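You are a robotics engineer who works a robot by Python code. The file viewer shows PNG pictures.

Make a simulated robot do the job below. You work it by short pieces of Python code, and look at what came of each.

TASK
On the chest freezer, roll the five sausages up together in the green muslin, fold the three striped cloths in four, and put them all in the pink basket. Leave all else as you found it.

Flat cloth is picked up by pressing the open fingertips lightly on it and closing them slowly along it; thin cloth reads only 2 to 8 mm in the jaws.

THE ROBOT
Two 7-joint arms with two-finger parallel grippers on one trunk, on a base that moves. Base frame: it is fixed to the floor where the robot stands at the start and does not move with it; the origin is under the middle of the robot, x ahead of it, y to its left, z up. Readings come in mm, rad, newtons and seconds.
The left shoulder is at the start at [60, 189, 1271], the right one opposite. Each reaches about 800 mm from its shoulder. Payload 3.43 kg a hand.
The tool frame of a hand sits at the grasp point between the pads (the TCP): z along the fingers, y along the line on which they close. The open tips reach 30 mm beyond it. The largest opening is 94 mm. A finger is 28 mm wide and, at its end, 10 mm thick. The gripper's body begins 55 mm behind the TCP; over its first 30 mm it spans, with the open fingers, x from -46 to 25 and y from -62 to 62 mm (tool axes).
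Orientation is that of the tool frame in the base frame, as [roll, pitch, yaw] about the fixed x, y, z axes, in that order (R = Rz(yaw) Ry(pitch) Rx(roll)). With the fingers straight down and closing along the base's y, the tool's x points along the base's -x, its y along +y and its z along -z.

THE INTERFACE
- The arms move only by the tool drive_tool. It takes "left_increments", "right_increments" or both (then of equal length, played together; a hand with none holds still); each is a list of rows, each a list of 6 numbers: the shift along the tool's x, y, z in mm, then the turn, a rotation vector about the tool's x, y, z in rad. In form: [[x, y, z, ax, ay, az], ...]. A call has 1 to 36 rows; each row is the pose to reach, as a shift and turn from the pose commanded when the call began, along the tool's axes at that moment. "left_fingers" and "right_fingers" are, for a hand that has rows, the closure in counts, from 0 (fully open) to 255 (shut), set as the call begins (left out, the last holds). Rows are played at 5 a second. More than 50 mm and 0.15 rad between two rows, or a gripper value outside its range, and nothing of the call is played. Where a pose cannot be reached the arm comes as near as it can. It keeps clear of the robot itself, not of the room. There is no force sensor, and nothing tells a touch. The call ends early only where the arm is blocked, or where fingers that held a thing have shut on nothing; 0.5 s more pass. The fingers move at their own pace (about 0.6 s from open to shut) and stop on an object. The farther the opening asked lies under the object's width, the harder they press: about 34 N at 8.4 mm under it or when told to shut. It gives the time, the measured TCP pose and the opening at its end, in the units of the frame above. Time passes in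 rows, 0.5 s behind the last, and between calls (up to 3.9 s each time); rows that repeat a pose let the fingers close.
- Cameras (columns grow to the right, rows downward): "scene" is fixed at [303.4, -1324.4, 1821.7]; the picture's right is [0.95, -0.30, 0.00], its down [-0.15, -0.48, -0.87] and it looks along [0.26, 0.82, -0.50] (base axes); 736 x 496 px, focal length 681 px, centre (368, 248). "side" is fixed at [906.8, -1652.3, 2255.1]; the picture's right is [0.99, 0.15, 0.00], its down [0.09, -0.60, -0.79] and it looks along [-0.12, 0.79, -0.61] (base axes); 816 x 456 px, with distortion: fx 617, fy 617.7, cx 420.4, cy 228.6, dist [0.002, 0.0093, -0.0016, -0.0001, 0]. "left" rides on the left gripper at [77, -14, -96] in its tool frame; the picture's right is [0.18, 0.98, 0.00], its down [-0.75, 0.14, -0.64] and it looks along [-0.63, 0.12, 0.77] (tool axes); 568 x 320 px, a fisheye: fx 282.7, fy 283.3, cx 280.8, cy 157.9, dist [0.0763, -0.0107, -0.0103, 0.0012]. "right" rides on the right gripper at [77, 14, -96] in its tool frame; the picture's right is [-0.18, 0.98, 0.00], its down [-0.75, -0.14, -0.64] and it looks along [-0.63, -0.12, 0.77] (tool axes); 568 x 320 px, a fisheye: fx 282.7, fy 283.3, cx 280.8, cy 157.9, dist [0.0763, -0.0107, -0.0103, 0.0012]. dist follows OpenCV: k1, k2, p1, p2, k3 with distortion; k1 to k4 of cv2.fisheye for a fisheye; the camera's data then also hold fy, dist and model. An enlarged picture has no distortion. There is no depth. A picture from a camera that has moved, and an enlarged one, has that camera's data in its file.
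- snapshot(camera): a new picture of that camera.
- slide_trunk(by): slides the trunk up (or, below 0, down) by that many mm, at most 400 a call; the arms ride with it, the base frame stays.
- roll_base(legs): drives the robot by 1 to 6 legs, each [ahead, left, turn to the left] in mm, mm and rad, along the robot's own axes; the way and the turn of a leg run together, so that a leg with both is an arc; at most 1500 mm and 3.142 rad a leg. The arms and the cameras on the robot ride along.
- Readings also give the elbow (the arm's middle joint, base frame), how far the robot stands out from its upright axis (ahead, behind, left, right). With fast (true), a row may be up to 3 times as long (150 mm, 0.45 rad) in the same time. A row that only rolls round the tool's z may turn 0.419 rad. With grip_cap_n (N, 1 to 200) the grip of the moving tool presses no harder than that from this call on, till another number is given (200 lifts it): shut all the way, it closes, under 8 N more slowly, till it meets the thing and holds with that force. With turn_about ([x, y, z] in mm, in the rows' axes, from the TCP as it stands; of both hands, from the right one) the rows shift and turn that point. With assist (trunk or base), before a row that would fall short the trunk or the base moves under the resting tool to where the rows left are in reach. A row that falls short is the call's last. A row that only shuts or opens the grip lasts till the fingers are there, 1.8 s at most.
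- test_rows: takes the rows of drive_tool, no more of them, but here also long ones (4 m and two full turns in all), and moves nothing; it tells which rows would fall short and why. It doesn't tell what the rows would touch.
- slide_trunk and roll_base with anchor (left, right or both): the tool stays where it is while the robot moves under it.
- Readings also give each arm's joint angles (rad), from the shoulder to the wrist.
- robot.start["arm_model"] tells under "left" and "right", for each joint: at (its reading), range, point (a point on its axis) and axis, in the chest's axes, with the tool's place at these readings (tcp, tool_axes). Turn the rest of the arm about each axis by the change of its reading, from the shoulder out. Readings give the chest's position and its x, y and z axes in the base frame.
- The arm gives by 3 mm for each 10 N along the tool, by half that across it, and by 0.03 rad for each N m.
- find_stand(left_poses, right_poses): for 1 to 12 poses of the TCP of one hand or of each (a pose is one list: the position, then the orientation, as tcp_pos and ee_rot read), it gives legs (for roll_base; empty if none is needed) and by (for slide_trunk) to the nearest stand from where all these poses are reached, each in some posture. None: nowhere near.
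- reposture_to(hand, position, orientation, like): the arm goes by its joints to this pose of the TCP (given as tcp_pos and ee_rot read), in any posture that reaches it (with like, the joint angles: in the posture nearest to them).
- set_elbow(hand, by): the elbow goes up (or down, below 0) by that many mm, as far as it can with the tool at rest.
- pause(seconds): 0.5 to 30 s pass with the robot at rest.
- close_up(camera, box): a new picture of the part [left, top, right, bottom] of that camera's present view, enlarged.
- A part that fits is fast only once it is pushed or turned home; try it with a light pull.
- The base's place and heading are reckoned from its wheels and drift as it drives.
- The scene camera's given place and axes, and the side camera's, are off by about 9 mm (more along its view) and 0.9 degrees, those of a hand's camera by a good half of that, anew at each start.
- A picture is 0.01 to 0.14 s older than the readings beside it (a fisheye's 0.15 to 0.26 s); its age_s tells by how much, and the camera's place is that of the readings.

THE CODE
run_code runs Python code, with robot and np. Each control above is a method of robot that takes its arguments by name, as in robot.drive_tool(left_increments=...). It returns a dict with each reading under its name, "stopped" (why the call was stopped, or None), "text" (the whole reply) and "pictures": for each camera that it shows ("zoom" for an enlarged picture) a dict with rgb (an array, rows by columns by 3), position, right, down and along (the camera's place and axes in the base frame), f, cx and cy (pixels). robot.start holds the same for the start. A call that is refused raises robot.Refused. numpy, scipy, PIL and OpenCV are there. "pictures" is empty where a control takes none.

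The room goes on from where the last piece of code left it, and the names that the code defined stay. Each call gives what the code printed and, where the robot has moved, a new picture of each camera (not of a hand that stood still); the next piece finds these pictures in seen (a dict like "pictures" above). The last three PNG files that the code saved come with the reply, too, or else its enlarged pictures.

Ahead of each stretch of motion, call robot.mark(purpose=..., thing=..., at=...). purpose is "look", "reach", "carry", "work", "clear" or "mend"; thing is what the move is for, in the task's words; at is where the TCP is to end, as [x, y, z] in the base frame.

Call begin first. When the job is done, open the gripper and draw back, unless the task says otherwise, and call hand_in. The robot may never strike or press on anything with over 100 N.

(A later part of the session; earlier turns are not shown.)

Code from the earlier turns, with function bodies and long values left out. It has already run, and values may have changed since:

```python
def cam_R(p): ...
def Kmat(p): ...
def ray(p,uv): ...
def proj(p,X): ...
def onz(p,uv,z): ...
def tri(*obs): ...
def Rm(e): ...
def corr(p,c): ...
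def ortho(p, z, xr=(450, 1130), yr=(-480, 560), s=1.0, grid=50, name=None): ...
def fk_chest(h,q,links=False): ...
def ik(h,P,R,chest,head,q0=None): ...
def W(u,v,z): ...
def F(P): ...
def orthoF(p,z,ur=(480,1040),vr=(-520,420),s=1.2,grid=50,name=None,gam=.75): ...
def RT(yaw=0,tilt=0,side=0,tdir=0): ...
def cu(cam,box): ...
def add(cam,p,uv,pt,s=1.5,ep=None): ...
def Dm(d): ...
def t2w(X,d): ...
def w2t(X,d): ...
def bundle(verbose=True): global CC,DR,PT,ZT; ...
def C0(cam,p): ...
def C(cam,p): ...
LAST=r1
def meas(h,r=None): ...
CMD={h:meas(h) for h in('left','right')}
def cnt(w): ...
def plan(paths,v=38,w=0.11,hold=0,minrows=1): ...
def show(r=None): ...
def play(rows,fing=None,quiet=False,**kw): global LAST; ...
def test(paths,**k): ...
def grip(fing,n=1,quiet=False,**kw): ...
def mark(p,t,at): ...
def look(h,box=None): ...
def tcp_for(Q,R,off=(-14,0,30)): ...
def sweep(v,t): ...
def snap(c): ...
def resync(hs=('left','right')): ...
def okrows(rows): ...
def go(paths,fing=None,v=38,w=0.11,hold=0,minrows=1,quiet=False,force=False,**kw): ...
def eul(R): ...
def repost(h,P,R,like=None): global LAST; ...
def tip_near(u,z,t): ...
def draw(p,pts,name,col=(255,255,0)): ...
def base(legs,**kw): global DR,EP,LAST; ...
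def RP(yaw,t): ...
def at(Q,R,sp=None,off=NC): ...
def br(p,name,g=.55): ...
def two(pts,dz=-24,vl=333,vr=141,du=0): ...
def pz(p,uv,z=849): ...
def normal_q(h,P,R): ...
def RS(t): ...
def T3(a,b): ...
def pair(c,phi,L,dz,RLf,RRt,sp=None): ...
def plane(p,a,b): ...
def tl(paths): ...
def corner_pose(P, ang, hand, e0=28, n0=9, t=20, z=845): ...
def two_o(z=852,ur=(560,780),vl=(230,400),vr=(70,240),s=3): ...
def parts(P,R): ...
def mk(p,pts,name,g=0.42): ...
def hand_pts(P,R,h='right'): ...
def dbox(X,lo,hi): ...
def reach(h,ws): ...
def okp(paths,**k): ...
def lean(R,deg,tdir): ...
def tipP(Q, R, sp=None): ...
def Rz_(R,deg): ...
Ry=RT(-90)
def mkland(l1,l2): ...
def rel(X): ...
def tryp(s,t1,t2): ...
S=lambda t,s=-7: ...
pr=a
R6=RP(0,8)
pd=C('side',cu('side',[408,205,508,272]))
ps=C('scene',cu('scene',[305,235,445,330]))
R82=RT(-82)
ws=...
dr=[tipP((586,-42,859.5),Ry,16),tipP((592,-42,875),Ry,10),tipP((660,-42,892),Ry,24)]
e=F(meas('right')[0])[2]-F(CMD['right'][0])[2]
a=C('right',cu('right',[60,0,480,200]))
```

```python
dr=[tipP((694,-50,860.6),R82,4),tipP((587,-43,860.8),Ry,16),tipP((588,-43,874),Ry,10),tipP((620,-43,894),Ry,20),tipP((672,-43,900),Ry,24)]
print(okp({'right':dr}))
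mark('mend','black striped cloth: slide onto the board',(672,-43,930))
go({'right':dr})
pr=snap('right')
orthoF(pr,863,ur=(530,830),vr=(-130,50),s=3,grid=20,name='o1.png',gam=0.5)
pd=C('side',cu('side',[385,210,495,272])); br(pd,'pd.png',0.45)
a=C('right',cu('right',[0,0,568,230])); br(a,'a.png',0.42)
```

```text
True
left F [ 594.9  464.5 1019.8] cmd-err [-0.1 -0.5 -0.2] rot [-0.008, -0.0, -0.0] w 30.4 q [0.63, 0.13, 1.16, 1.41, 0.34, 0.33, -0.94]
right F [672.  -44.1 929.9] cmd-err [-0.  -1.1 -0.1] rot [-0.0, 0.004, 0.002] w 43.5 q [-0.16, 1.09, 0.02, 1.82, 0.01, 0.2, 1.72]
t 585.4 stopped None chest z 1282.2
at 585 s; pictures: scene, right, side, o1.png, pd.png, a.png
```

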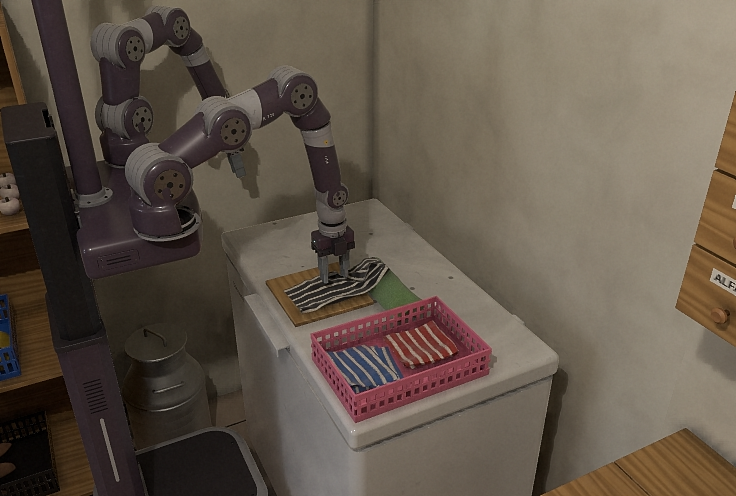

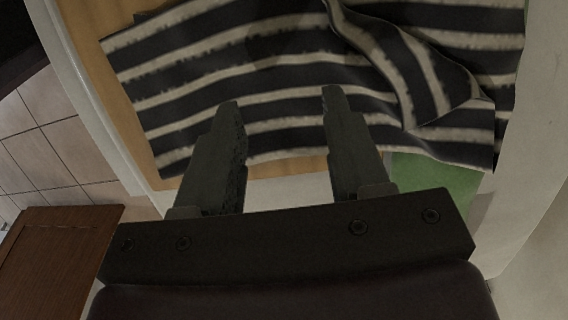

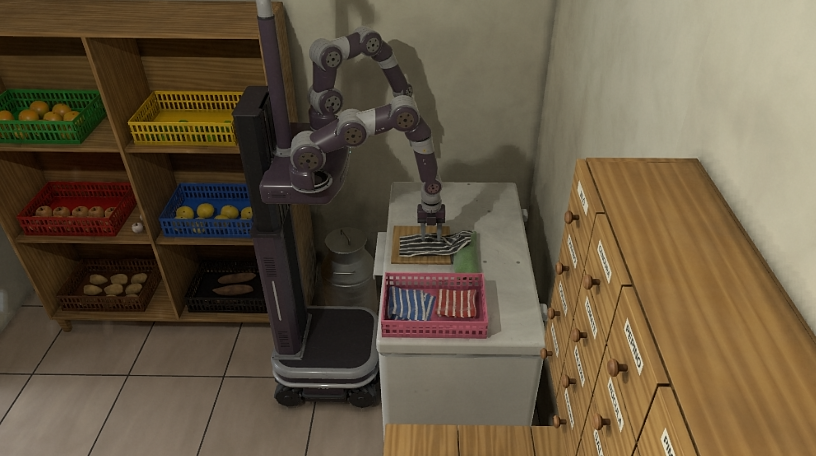

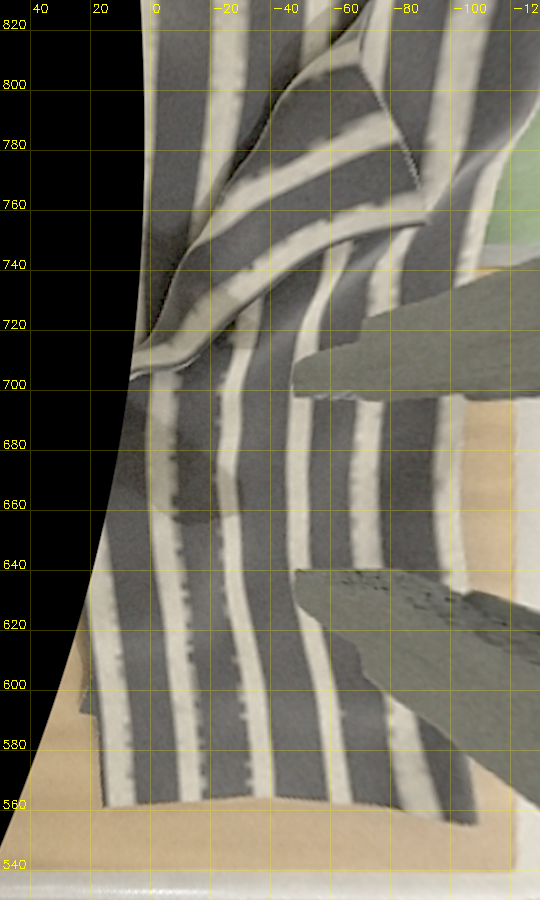

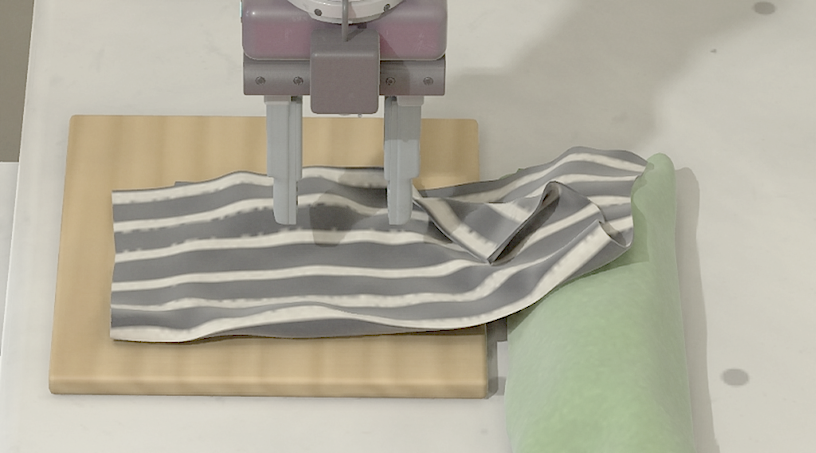

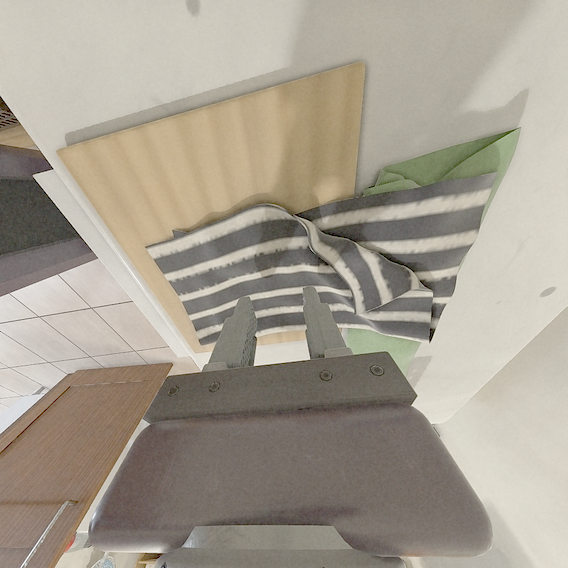

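```python
mark('work','black striped cloth: second fold',(687,-43,889))
go({'right':[tipP((686,-43,876),Ry,14),tipP((687,-43,859.2),Ry,8)]})
e=F(meas('right')[0])[2]-F(CMD['right'][0])[2]; print('press',e)
a1=C('right',cu('right',[170,10,440,190])); br(a1,'a1.png',0.42)
if 2.2<e<5:
    go({'right':[tipP((687,-43,859.2),Ry)]},fing={'right':0},grip_cap_n=22,hold=4)
    a0=C('right',cu('right',[170,10,400,190])); br(a0,'a0.png',0.42)
    pd=C('side',cu('side',[385,210,495,272])); br(pd,'pd.png',0.45)
```

```text
left F [ 593.9  464.5 1019.9] cmd-err [-1.1 -0.5 -0.1] rot [-0.008, -0.001, -0.0] w 30.4 q [0.63, 0.13, 1.16, 1.4, 0.34, 0.33, -0.94]
right F [686.9 -43.4 892.7] cmd-err [-0.1 -0.4  3.5] rot [-0.0, 0.004, 0.002] w 43.5 q [-0.16, 1.23, 0.02, 1.68, 0.01, 0.22, 1.71]
t 586.9 stopped None chest z 1282.5
press 3.5000000000002274
left F [ 594.5  464.7 1019.8] cmd-err [-0.5 -0.3 -0.2] rot [-0.008, -0.0, -0.0] w 30.4 q [0.63, 0.13, 1.16, 1.4, 0.34, 0.33, -0.94]
right F [687.4 -43.1 892.7] cmd-err [ 0.4 -0.1  3.5] rot [0.005, -0.0, -0.002] w 3.8 q [-0.15, 1.22, 0.02, 1.68, 0.02, 0.22, 1.7]
t 589.9 stopped None chest z 1282.3
at 590 s; pictures: scene, right, side, a1.png, a0.png, pd.png
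```

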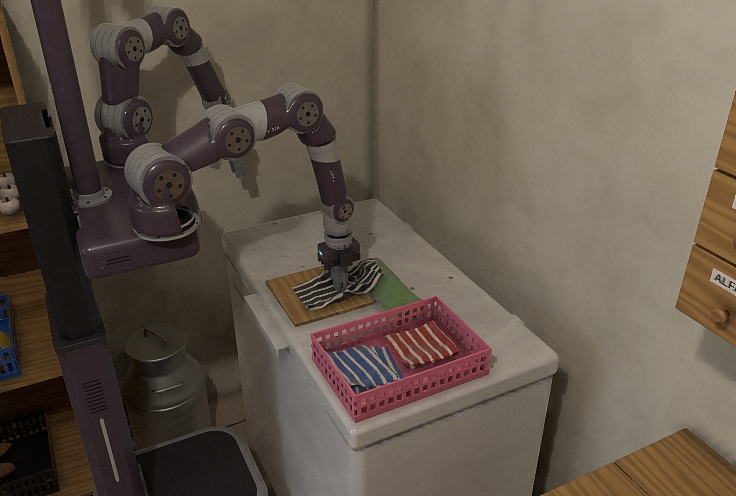

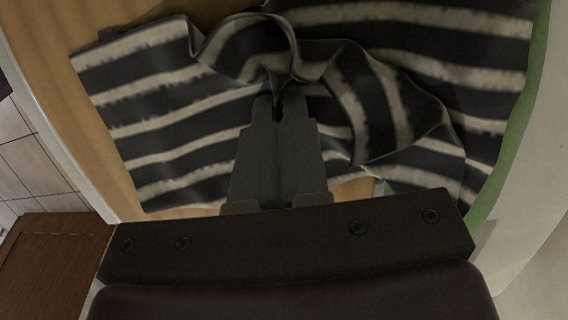

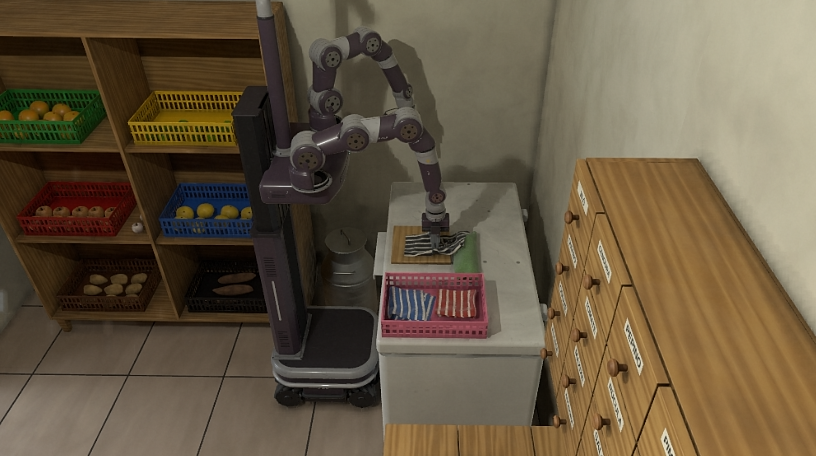

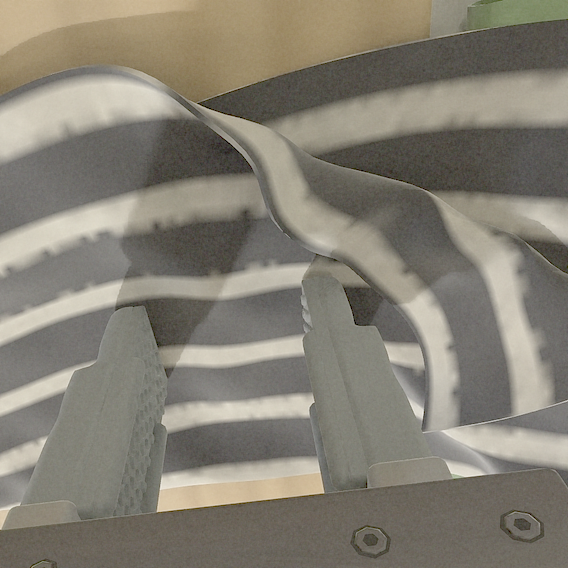

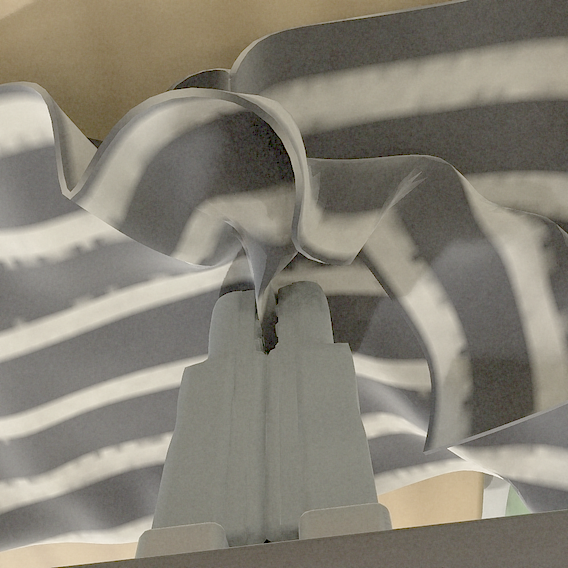

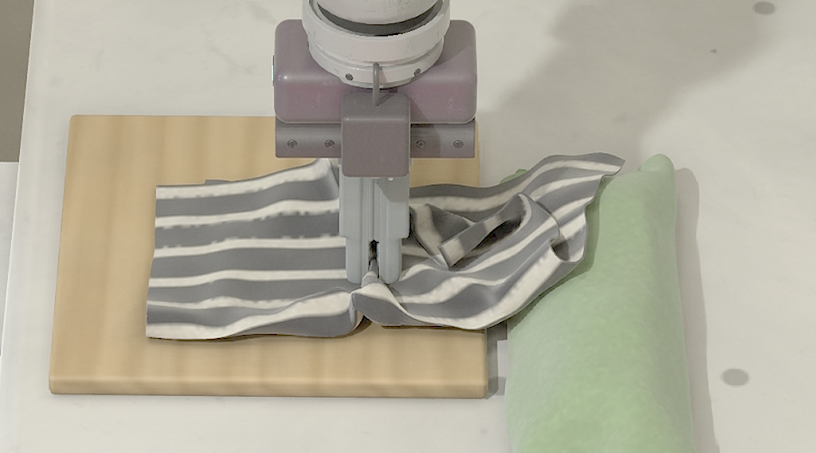

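```python
mark('work','black striped cloth: second fold',(682,-45,1060))
go({'right':[tipP((687,-43,864),Ry,4),tipP((686,-43,915),Ry,14)]},fing={'right':0},grip_cap_n=30)
a0=C('right',cu('right',[100,0,480,200])); br(a0,'a0.png',0.42)
import re
print(LAST if 'LAST' in globals() else '')
```

```text
left F [ 594.7  464.4 1019.8] cmd-err [-0.3 -0.6 -0.2] rot [-0.008, -0.0, -0.0] w 30.4 q [0.63, 0.13, 1.16, 1.41, 0.34, 0.33, -0.94]
right F [686.1 -43.9 944.9] cmd-err [ 0.1 -0.9 -0.1] rot [0.003, 0.002, -0.002] w 3.2 q [-0.15, 1.07, 0.02, 1.79, 0.02, 0.27, 1.71]
t 591.7 stopped None chest z 1282.3
{'stopped': None, 'text': "time_s: 591.7\nleft_tcp_pos: [522.4, 544.5, 1019.8]\nleft_ee_rot: [-3.133, 0.175, -2.997]\nleft_width: 30.4\nleft_joint angles: [0.628, 0.127, 1.157, 1.407, 0.344, 0.328, -0.942]\nleft_elbow: [378.0, 436.0, 1450.9]\nright_tcp_pos: [685.3, 54.4, 944.9]\nright_ee_rot: [-3.14, -0.003, 1.712]\nright_width: 3.2\nright_joint angles: [-0.154, 1.068, 0.017, 1.787, 0.017, 0.269, 1.709]\nright_elbow: [583.0, 22.0, 1402.9]\nright joints allow a turn about the tool's z of: [1.222, -4.712]\ntrunk travel left (down, up): [-858.0, 132.0]\nrobot x, y, heading: [214.9, 113.4, 0.142]\nstands out: [510.0, 250.0, 440.0, 260.0]\nchest position: [216.4, 115.5, 1282.3]\nchest axes: [[0.99, 0.141, -0.0017], [-0.141, 0.99, -0.0007], [0.0016, 0.001, 1.0]]", 'time_s': 591.7, 'left_tcp_pos': [522.4, 544.5, 1019.8], 'left_ee_rot': [-3.133, 0.175, -2.997], 'left_width': 30.4, 'left_joint angles': [0.628, 0.127, 1.157, 1.407, 0.344, 0.328, -0.942], 'left_elbow': [378.0, 436.0, 1450.9], 'right_tcp_pos': [685.3, 54.4, 944.9], 'right_ee_rot': [-3.14, -0.003, 1.712], 'right_width': 3.2, 'right_joint angles': [-0.154, 1.068, 0.017, 1.787, 0.017, 0.269, 1.709], 'right_elbow': [583.0, 22.0,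 1402.9], "right joints allow a turn about the tool's z of": [1.222, -4.712], 'trunk travel left (down, up)': [-858.0, 132.0], 'robot x, y, heading': [214.9, 113.4, 0.142], 'stands out': [510.0, 250.0, 440.0, 260.0], 'chest position': [216.4, 115.5, 1282.3], 'chest axes': [[0.99, 0.141, -0.0017], [-0.141, 0.99, -0.0007], [0.0016, 0.001, 1.0]], 'pictures': {}}
at 592 s; pictures: scene, right, side, a0.png
```

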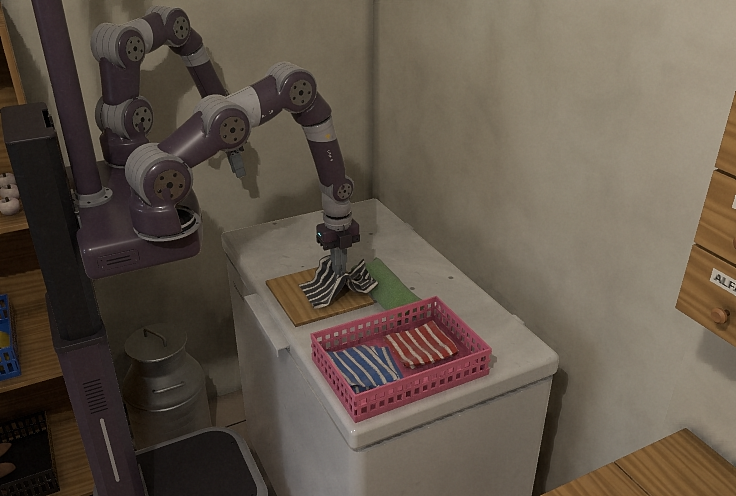

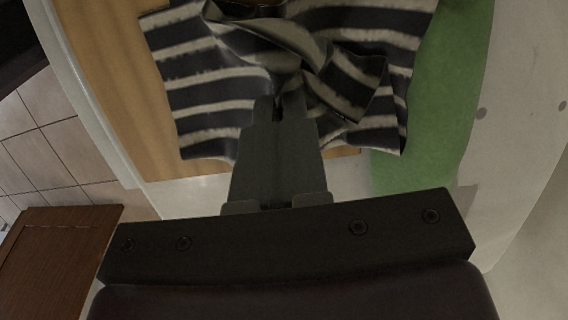

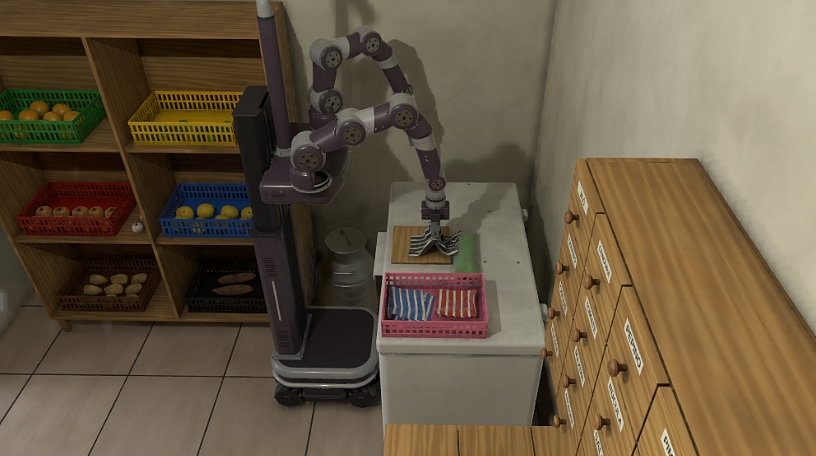

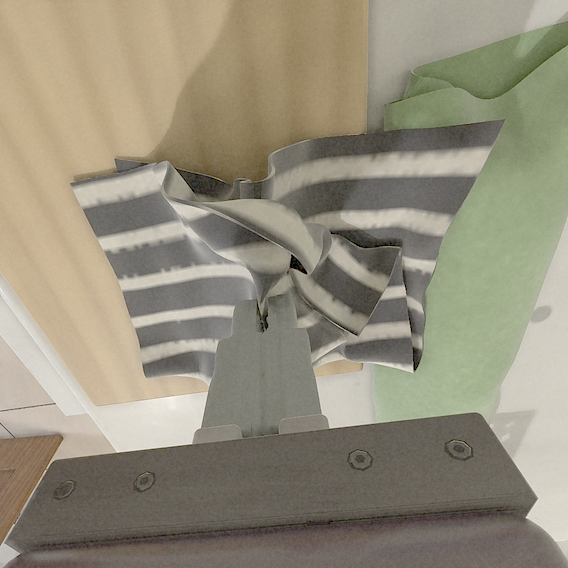

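```python
ps=C('scene',cu('scene',[292,248,388,318])); br(ps,'ps.png',0.45)
pd=C('side',cu('side',[400,215,472,265])); br(pd,'pd.png',0.45)
a=C('right',cu('right',[190,0,370,120])); br(a,'a.png',0.4)
```

```text
at 592 s; pictures: ps.png, pd.png, a.png
```

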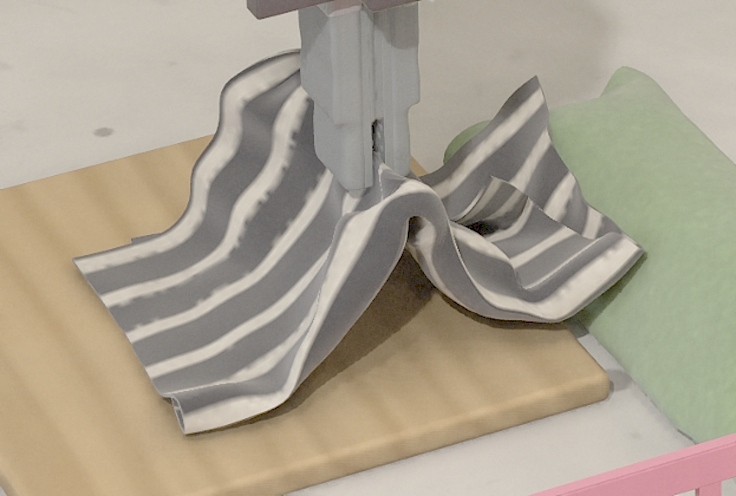

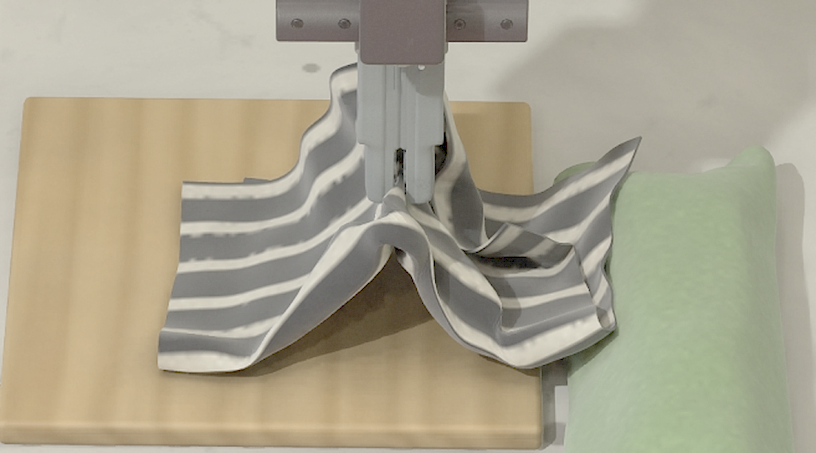

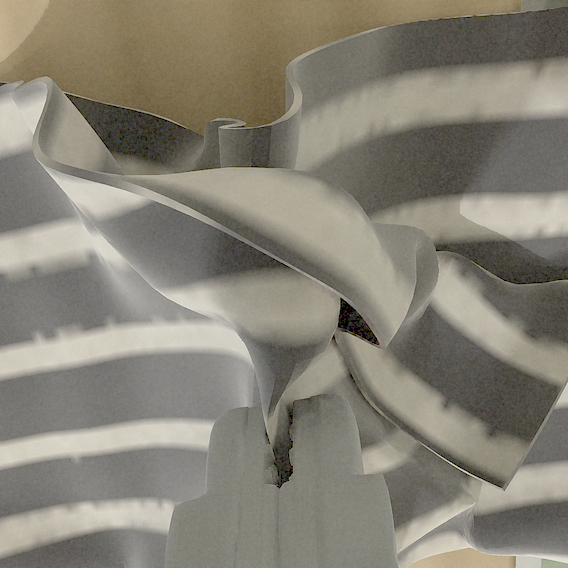

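```python
go({'right':[tipP((685,-43,950),Ry,14)]})
ps=C('scene',cu('scene',[292,240,388,318])); br(ps,'ps.png',0.45)
pd=C('side',cu('side',[400,208,472,265])); br(pd,'pd.png',0.45)
a=C('right',cu('right',[150,0,410,150])); br(a,'a.png',0.4)
```

```text
left F [ 594.7  464.3 1019.7] cmd-err [-0.3 -0.7 -0.3] rot [-0.008, -0.0, -0.0] w 30.4 q [0.63, 0.13, 1.16, 1.4, 0.34, 0.33, -0.94]
right F [684.9 -43.4 980. ] cmd-err [-0.1 -0.4  0. ] rot [0.003, 0.002, -0.002] w 3.2 q [-0.16, 0.97, 0.01, 1.84, 0.02, 0.32, 1.71]
t 593.3 stopped None chest z 1282.3
at 594 s; pictures: scene, right, side, ps.png, pd.png, a.png
```

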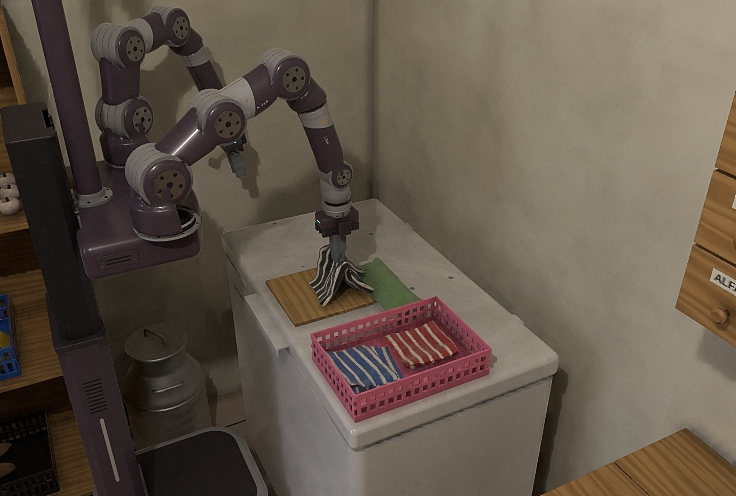

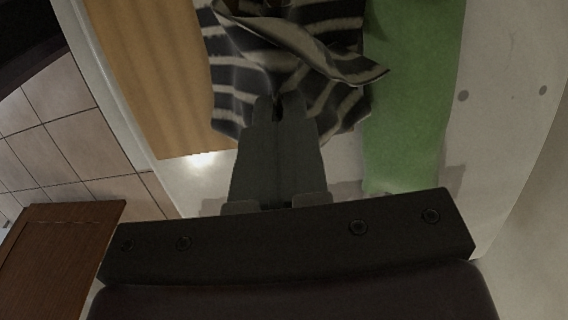

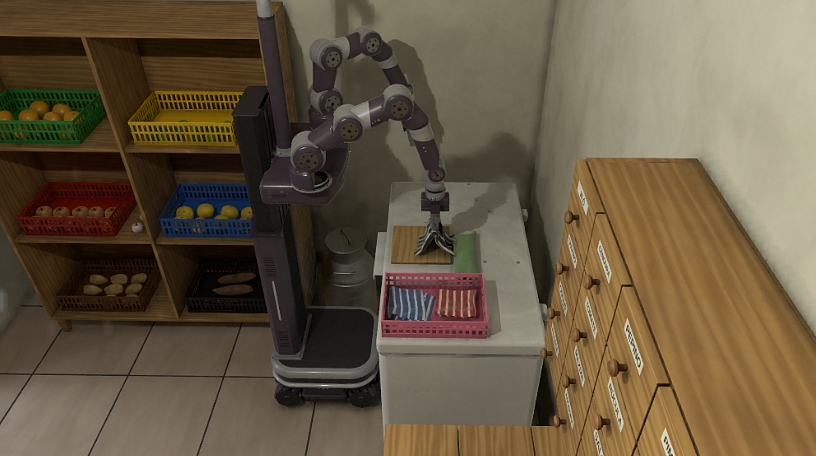

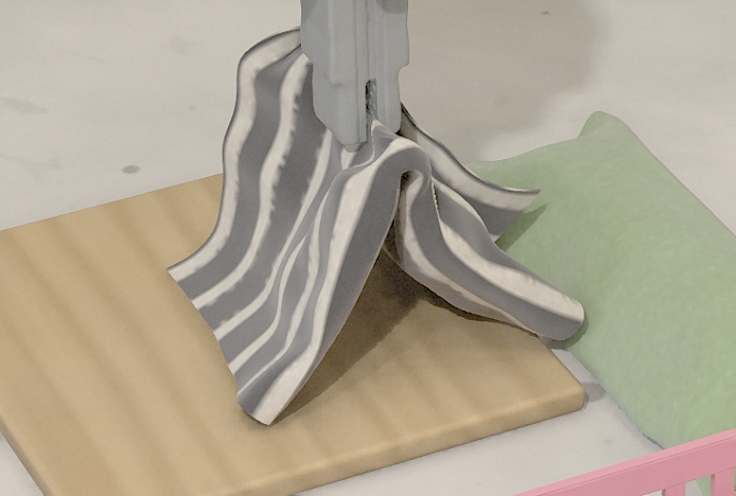

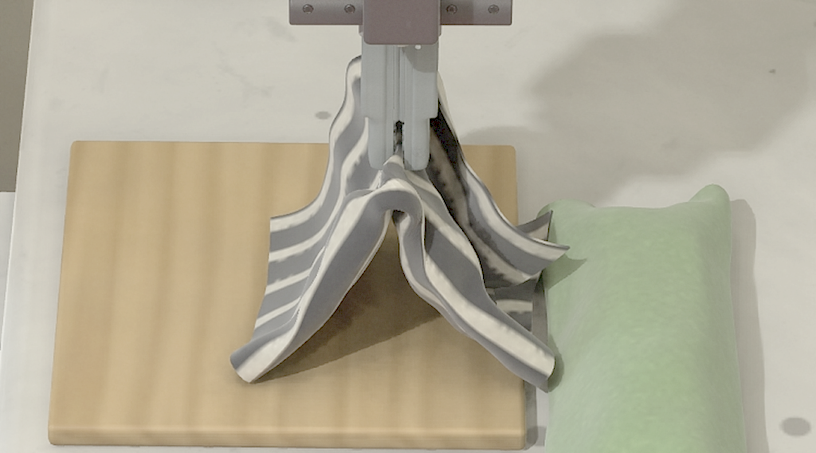

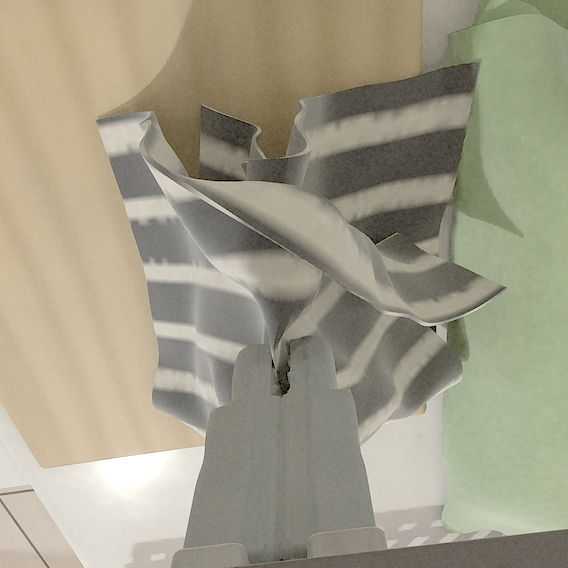

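```python
ws=[tipP((683,-45,1010),Ry,18),tipP((690,-85,1050),Ry,24)]
print(okp({'right':ws}))
mark('carry','black striped cloth (folded)',(790,-328,1085))
go({'right':ws})
ps=C('scene',cu('scene',[295,222,395,300])); br(ps,'ps.png',0.45)
pd=C('side',cu('side',[400,195,475,255])); br(pd,'pd.png',0.45)
a=C('right',cu('right',[170,0,390,130])); br(a,'a.png',0.4)
```

```text
True
left F [ 594.9  464.3 1019.7] cmd-err [-0.1 -0.7 -0.3] rot [-0.008, -0.0, -0.0] w 30.4 q [0.63, 0.13, 1.16, 1.4, 0.34, 0.33, -0.94]
right F [ 690.8  -85.7 1080. ] cmd-err [ 0.8 -0.7  0. ] rot [-0.002, 0.003, 0.0] w 3.2 q [-0.05, 0.74, -0.05, 1.92, 0.0, 0.53, 1.62]
t 595.6 stopped None chest z 1282.3
at 596 s; pictures: scene, right, side, ps.png, pd.png, a.png
```

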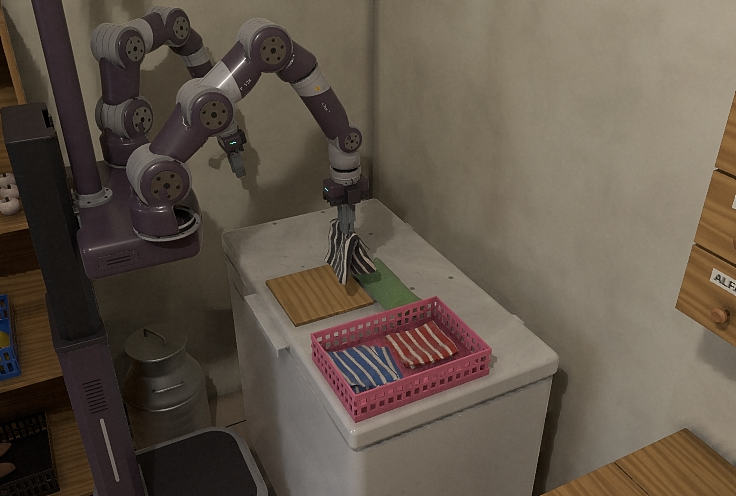

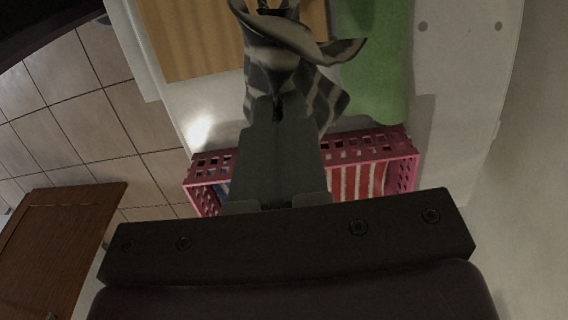

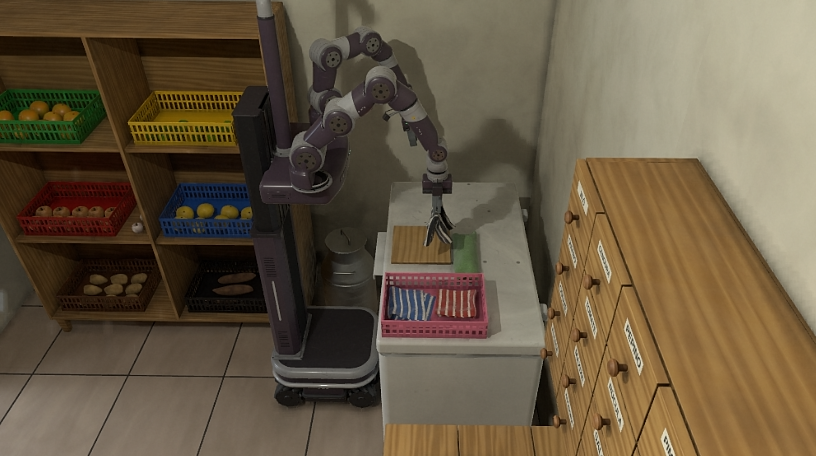

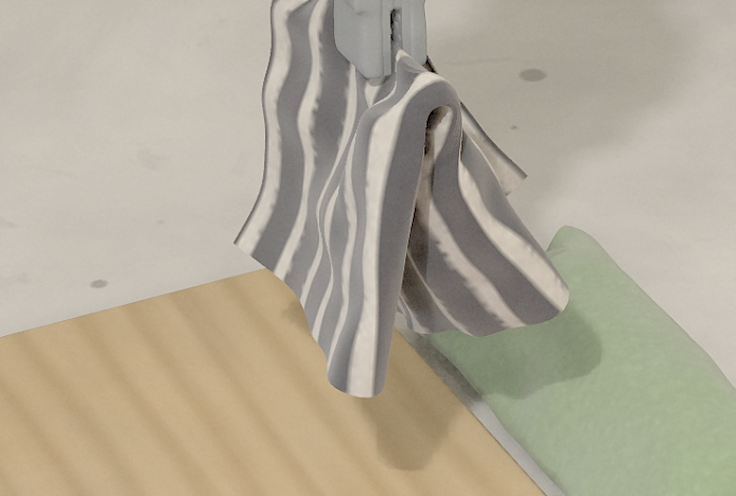

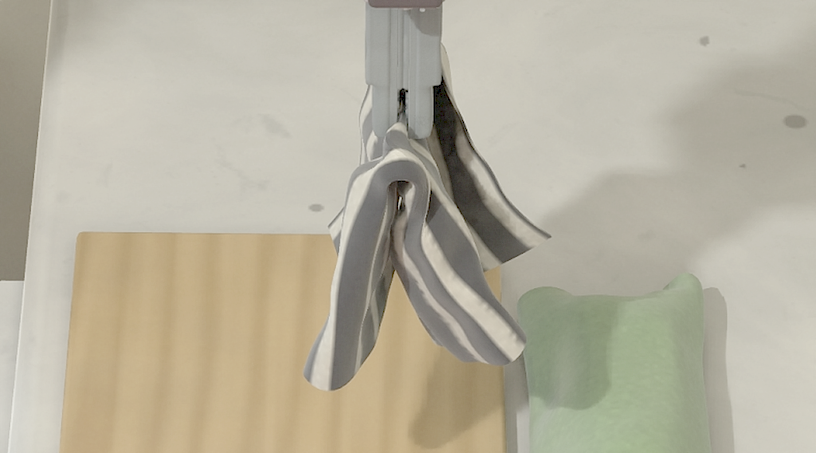

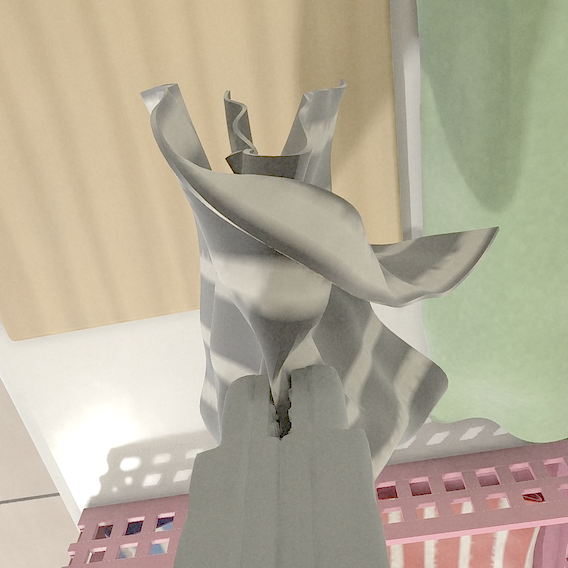

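```python
P_,R_=CMD['right']; tip=P_+30*R_[:,2]
for n,a_,b_ in [('A outer H corner',(234,243),(329,230)),('B outer H corner',(527,178),(550,237)),('A E1',(362,397),(328,389)),('B E1',(566,300),(520,352)),('spine E1 top',(432,84),(403,155)),('spine E1 under',(440,106),(400,182))]:
    X,r=T3((ps,a_),(pd,b_)); print(n,X,r,rel(X))
for n,a_,b_ in [('A outer H corner',(140,93),(329,230)),('B outer H corner',(498,228),(550,237))]:
    X,r=T3((a,a_),(pd,b_)); print(n,X,r,rel(X))
pl=C('left',cu('left',[0,0,80,110])); br(pl,'pl.png',0.42)
```

```text
A outer H corner [656.7 -18.5 937.6] [1.6, 1.6] [  66.  -33. -112.]
B outer H corner [757.7 -68.4 969.2] [1.2, 1.2] [ 17.  68. -81.]
A E1 [ 657.1 -133.7  934.8] [0.8, 0.8] [ -49.  -33. -115.]
B E1 [ 742.9 -130.1  952.2] [0.7, 0.7] [-45.  53. -98.]
spine E1 top [ 689.2 -127.5 1058.1] [1.2, 1.2] [-43.  -1.   8.]
spine E1 under [ 687.7 -138.5 1053.6] [0.2, 0.2] [-54.  -2.   4.]
A outer H corner [655.5 -24.7 940.9] [1.5, 1.5] [  60.  -34. -109.]
B outer H corner [757.2 -73.7 974.7] [0.0, 0.0] [ 11.  67. -75.]
at 597 s; pictures: pl.png
```

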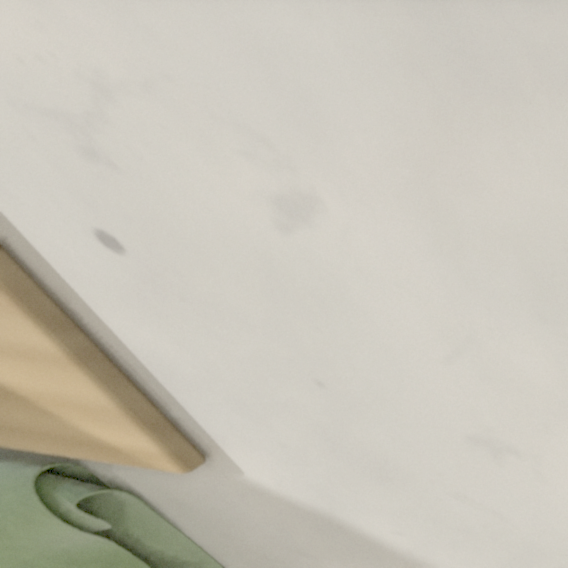

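```python
vK=-328
ws=[tipP((722,-200,1066),Ry,30),tipP((762,-315,1062),Ry,30),tipP((770,vK,1020),Ry,22),tipP((770,vK,987),Ry,16)]
land=[tipP((755,vK,982),Ry,14),tipP((725,vK,979),Ry,16),tipP((690,vK,970),lean(Ry,3,0),18),tipP((655,vK,951),lean(Ry,8,0),18)]
land2=[tipP((625,vK,922),lean(Ry,14,0),18),tipP((604,vK,892),lean(Ry,18,0),16),tipP((598,vK,882),lean(Ry,18,0),10)]
print(okp({'right':ws+land}),reach('right',ws+land+land2))
mark('carry','black striped cloth (folded)',land2[-1][0])
go({'right':ws+land})
ps=C('scene',cu('scene',[335,290,475,395])); br(ps,'ps.png',0.45)
pd=C('side',cu('side',[395,265,490,332])); br(pd,'pd.png',0.45)
a=C('right',cu('right',[150,0,500,200])); br(a,'a.png',0.4)
```

```text
True True
left F [ 594.8  463.6 1020.2] cmd-err [-0.2 -1.4  0.2] rot [-0.007, -0.0, 0.0] w 30.4 q [0.63, 0.13, 1.16, 1.4, 0.34, 0.33, -0.94]
right F [ 650.6 -328.3  979.7] cmd-err [-0.2 -0.3 -1. ] rot [0.003, 0.004, 0.002] w 3.2 q [0.59, 0.91, 0.15, 1.76, 0.35, 0.23, 0.64]
t 602.3 stopped None chest z 1282.2
at 602 s; pictures: scene, right, side, ps.png, pd.png, a.png
```

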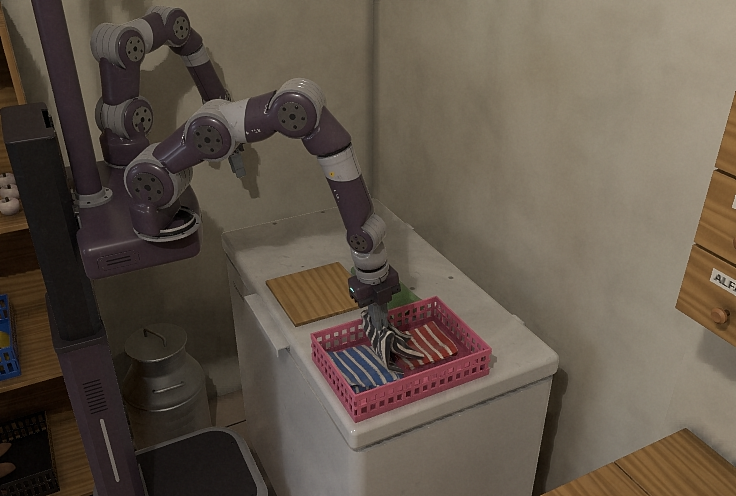

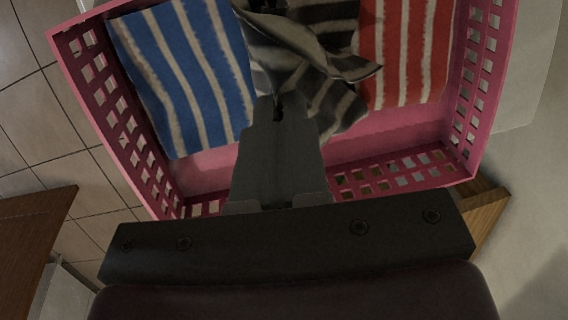

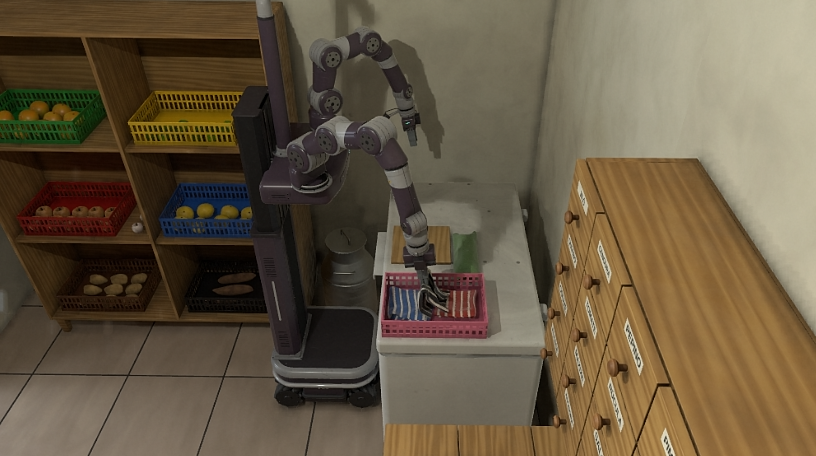

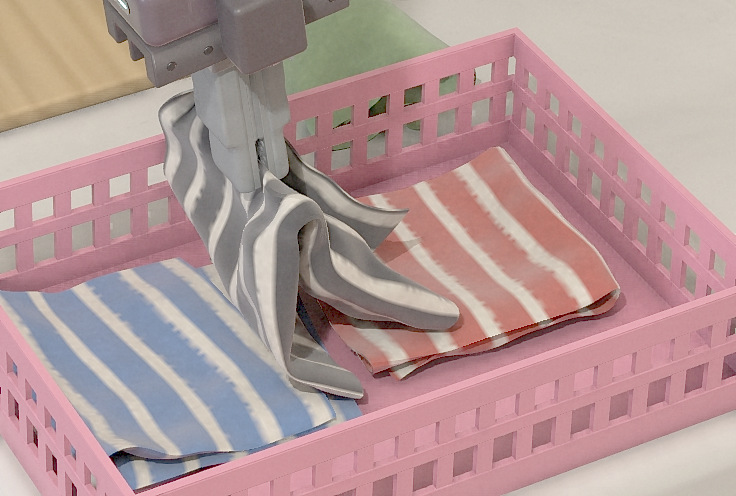

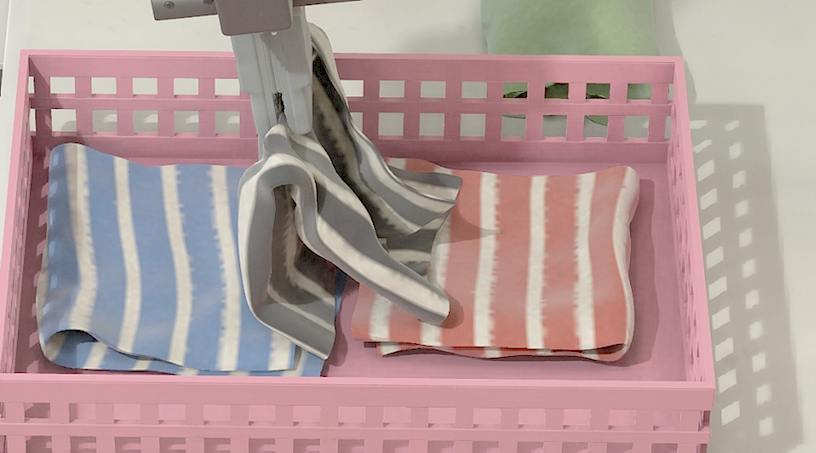

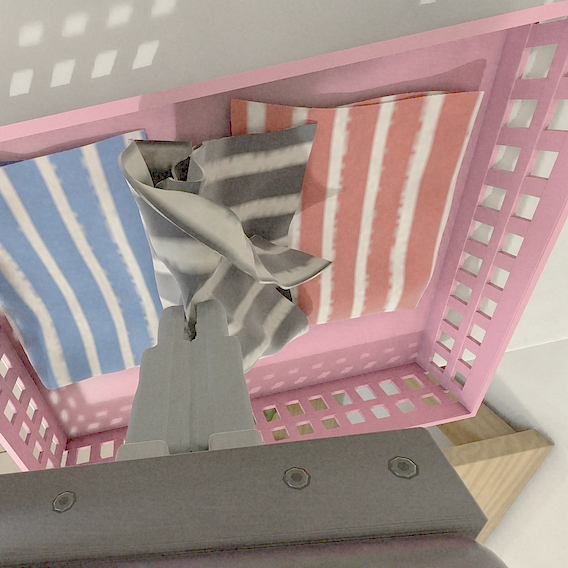

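```python
back=[tipP((672,vK,985),lean(Ry,4,0),18),tipP((720,vK,998),Ry,22),tipP((768,vK,994),Ry,20),tipP((771,vK,973),Ry,12)]
land=[tipP((748,vK,969),Ry,12),tipP((712,vK,967),lean(Ry,2,0),16),tipP((680,vK,955),lean(Ry,6,0),16)]
print(okp({'right':back+land}))
mark('mend','black striped cloth (folded)',land[-1][0])
go({'right':back+land})
ps=C('scene',cu('scene',[335,290,475,395])); br(ps,'ps.png',0.45)
pd=C('side',cu('side',[395,265,490,332])); br(pd,'pd.png',0.45)
a=C('right',cu('right',[150,0,500,200])); br(a,'a.png',0.4)
```

```text
True
left F [ 594.8  463.7 1020.2] cmd-err [-0.2 -1.3  0.2] rot [-0.007, -0.0, 0.0] w 30.4 q [0.63, 0.13, 1.16, 1.4, 0.34, 0.33, -0.94]
right F [ 676.2 -328.5  984.3] cmd-err [-0.7 -0.5 -0.5] rot [0.005, 0.003, 0.0] w 3.2 q [0.55, 0.95, 0.12, 1.65, 0.17, 0.35, 0.87]
t 606.2 stopped None chest z 1282.2
at 606 s; pictures: scene, right, side, ps.png, pd.png, a.png
```

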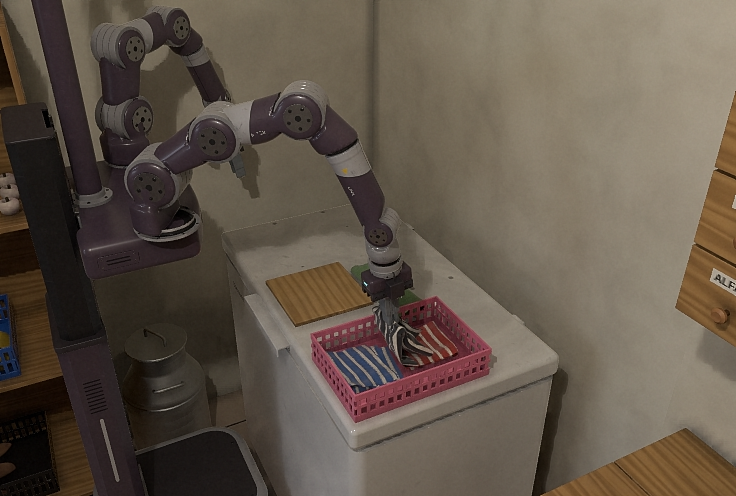

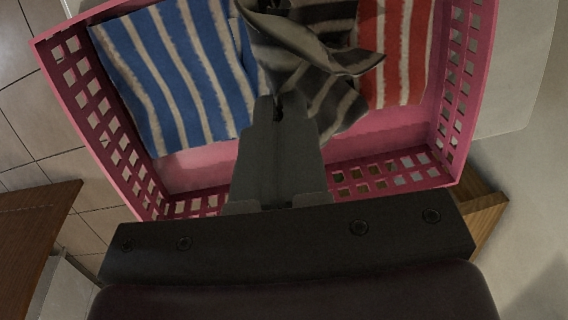

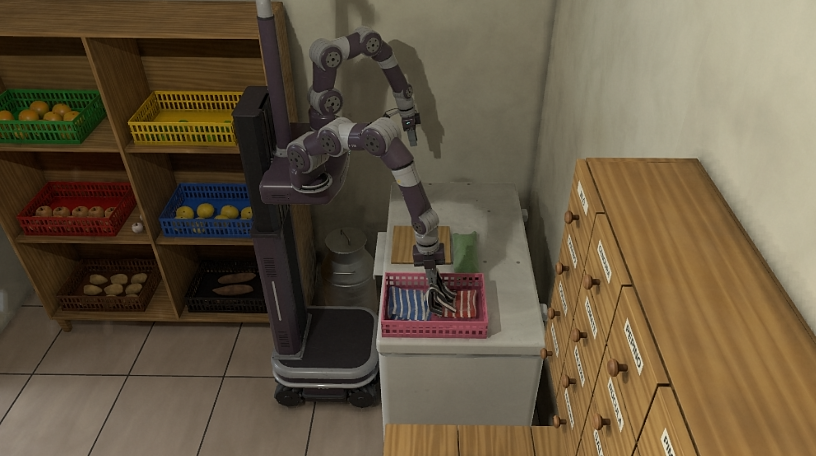

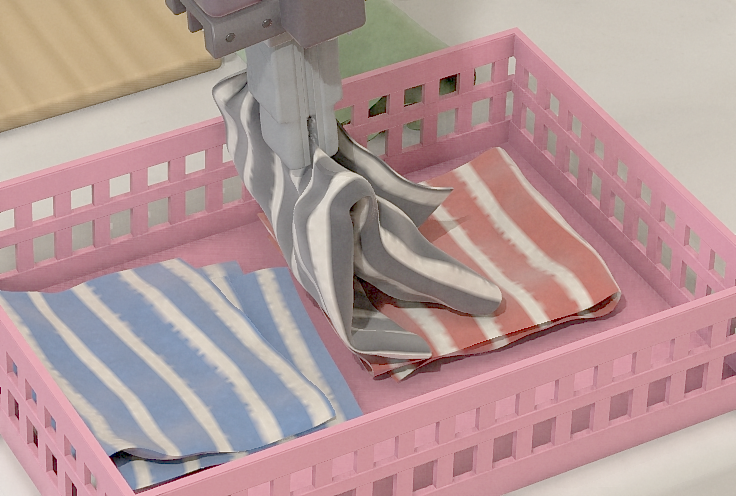

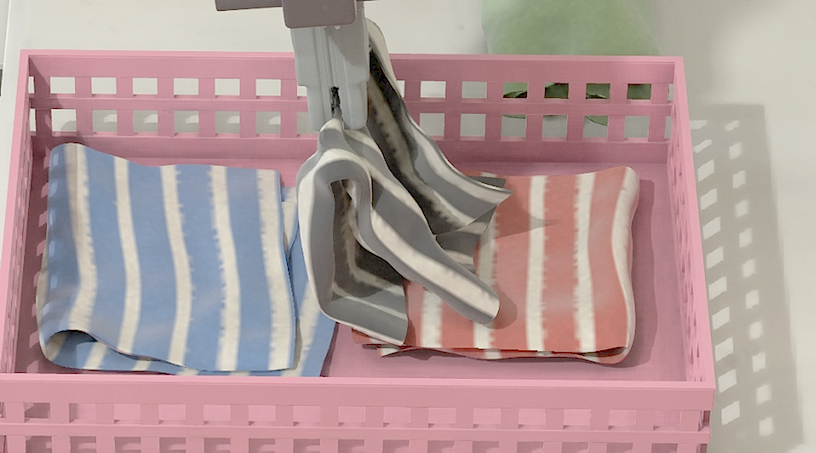

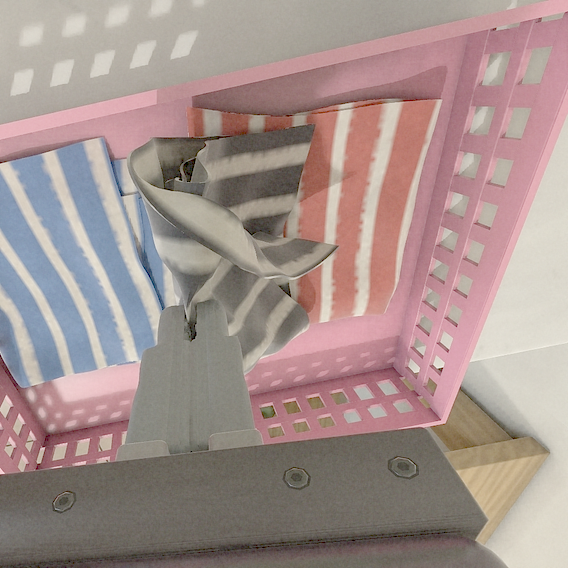

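```python
land2=[tipP((650,vK,940),lean(Ry,10,0),16),tipP((622,vK,913),lean(Ry,16,0),16),tipP((600,vK,887),lean(Ry,22,0),14),tipP((594,vK,880),lean(Ry,24,0),8)]
print(okp({'right':land2}))
mark('carry','black striped cloth (folded)',land2[-1][0])
go({'right':land2})
ps=C('scene',cu('scene',[320,305,460,405])); br(ps,'ps.png',0.45)
pd=C('side',cu('side',[385,270,480,335])); br(pd,'pd.png',0.45)
a=C('right',cu('right',[150,0,500,200])); br(a,'a.png',0.4)
```

```text
True
left F [ 594.8  463.7 1020.1] cmd-err [-0.2 -1.3  0.1] rot [-0.007, -0.0, 0.0] w 30.4 q [0.63, 0.13, 1.16, 1.4, 0.34, 0.33, -0.94]
right F [ 582.4 -328.5  907. ] cmd-err [ 0.6 -0.5 -0.4] rot [0.003, 0.003, 0.0] w 3.2 q [0.81, 0.36, 1.57, 0.9, 1.53, 0.3, -0.73]
t 608.7 stopped None chest z 1282.7
at 609 s; pictures: scene, right, side, ps.png, pd.png, a.png
```

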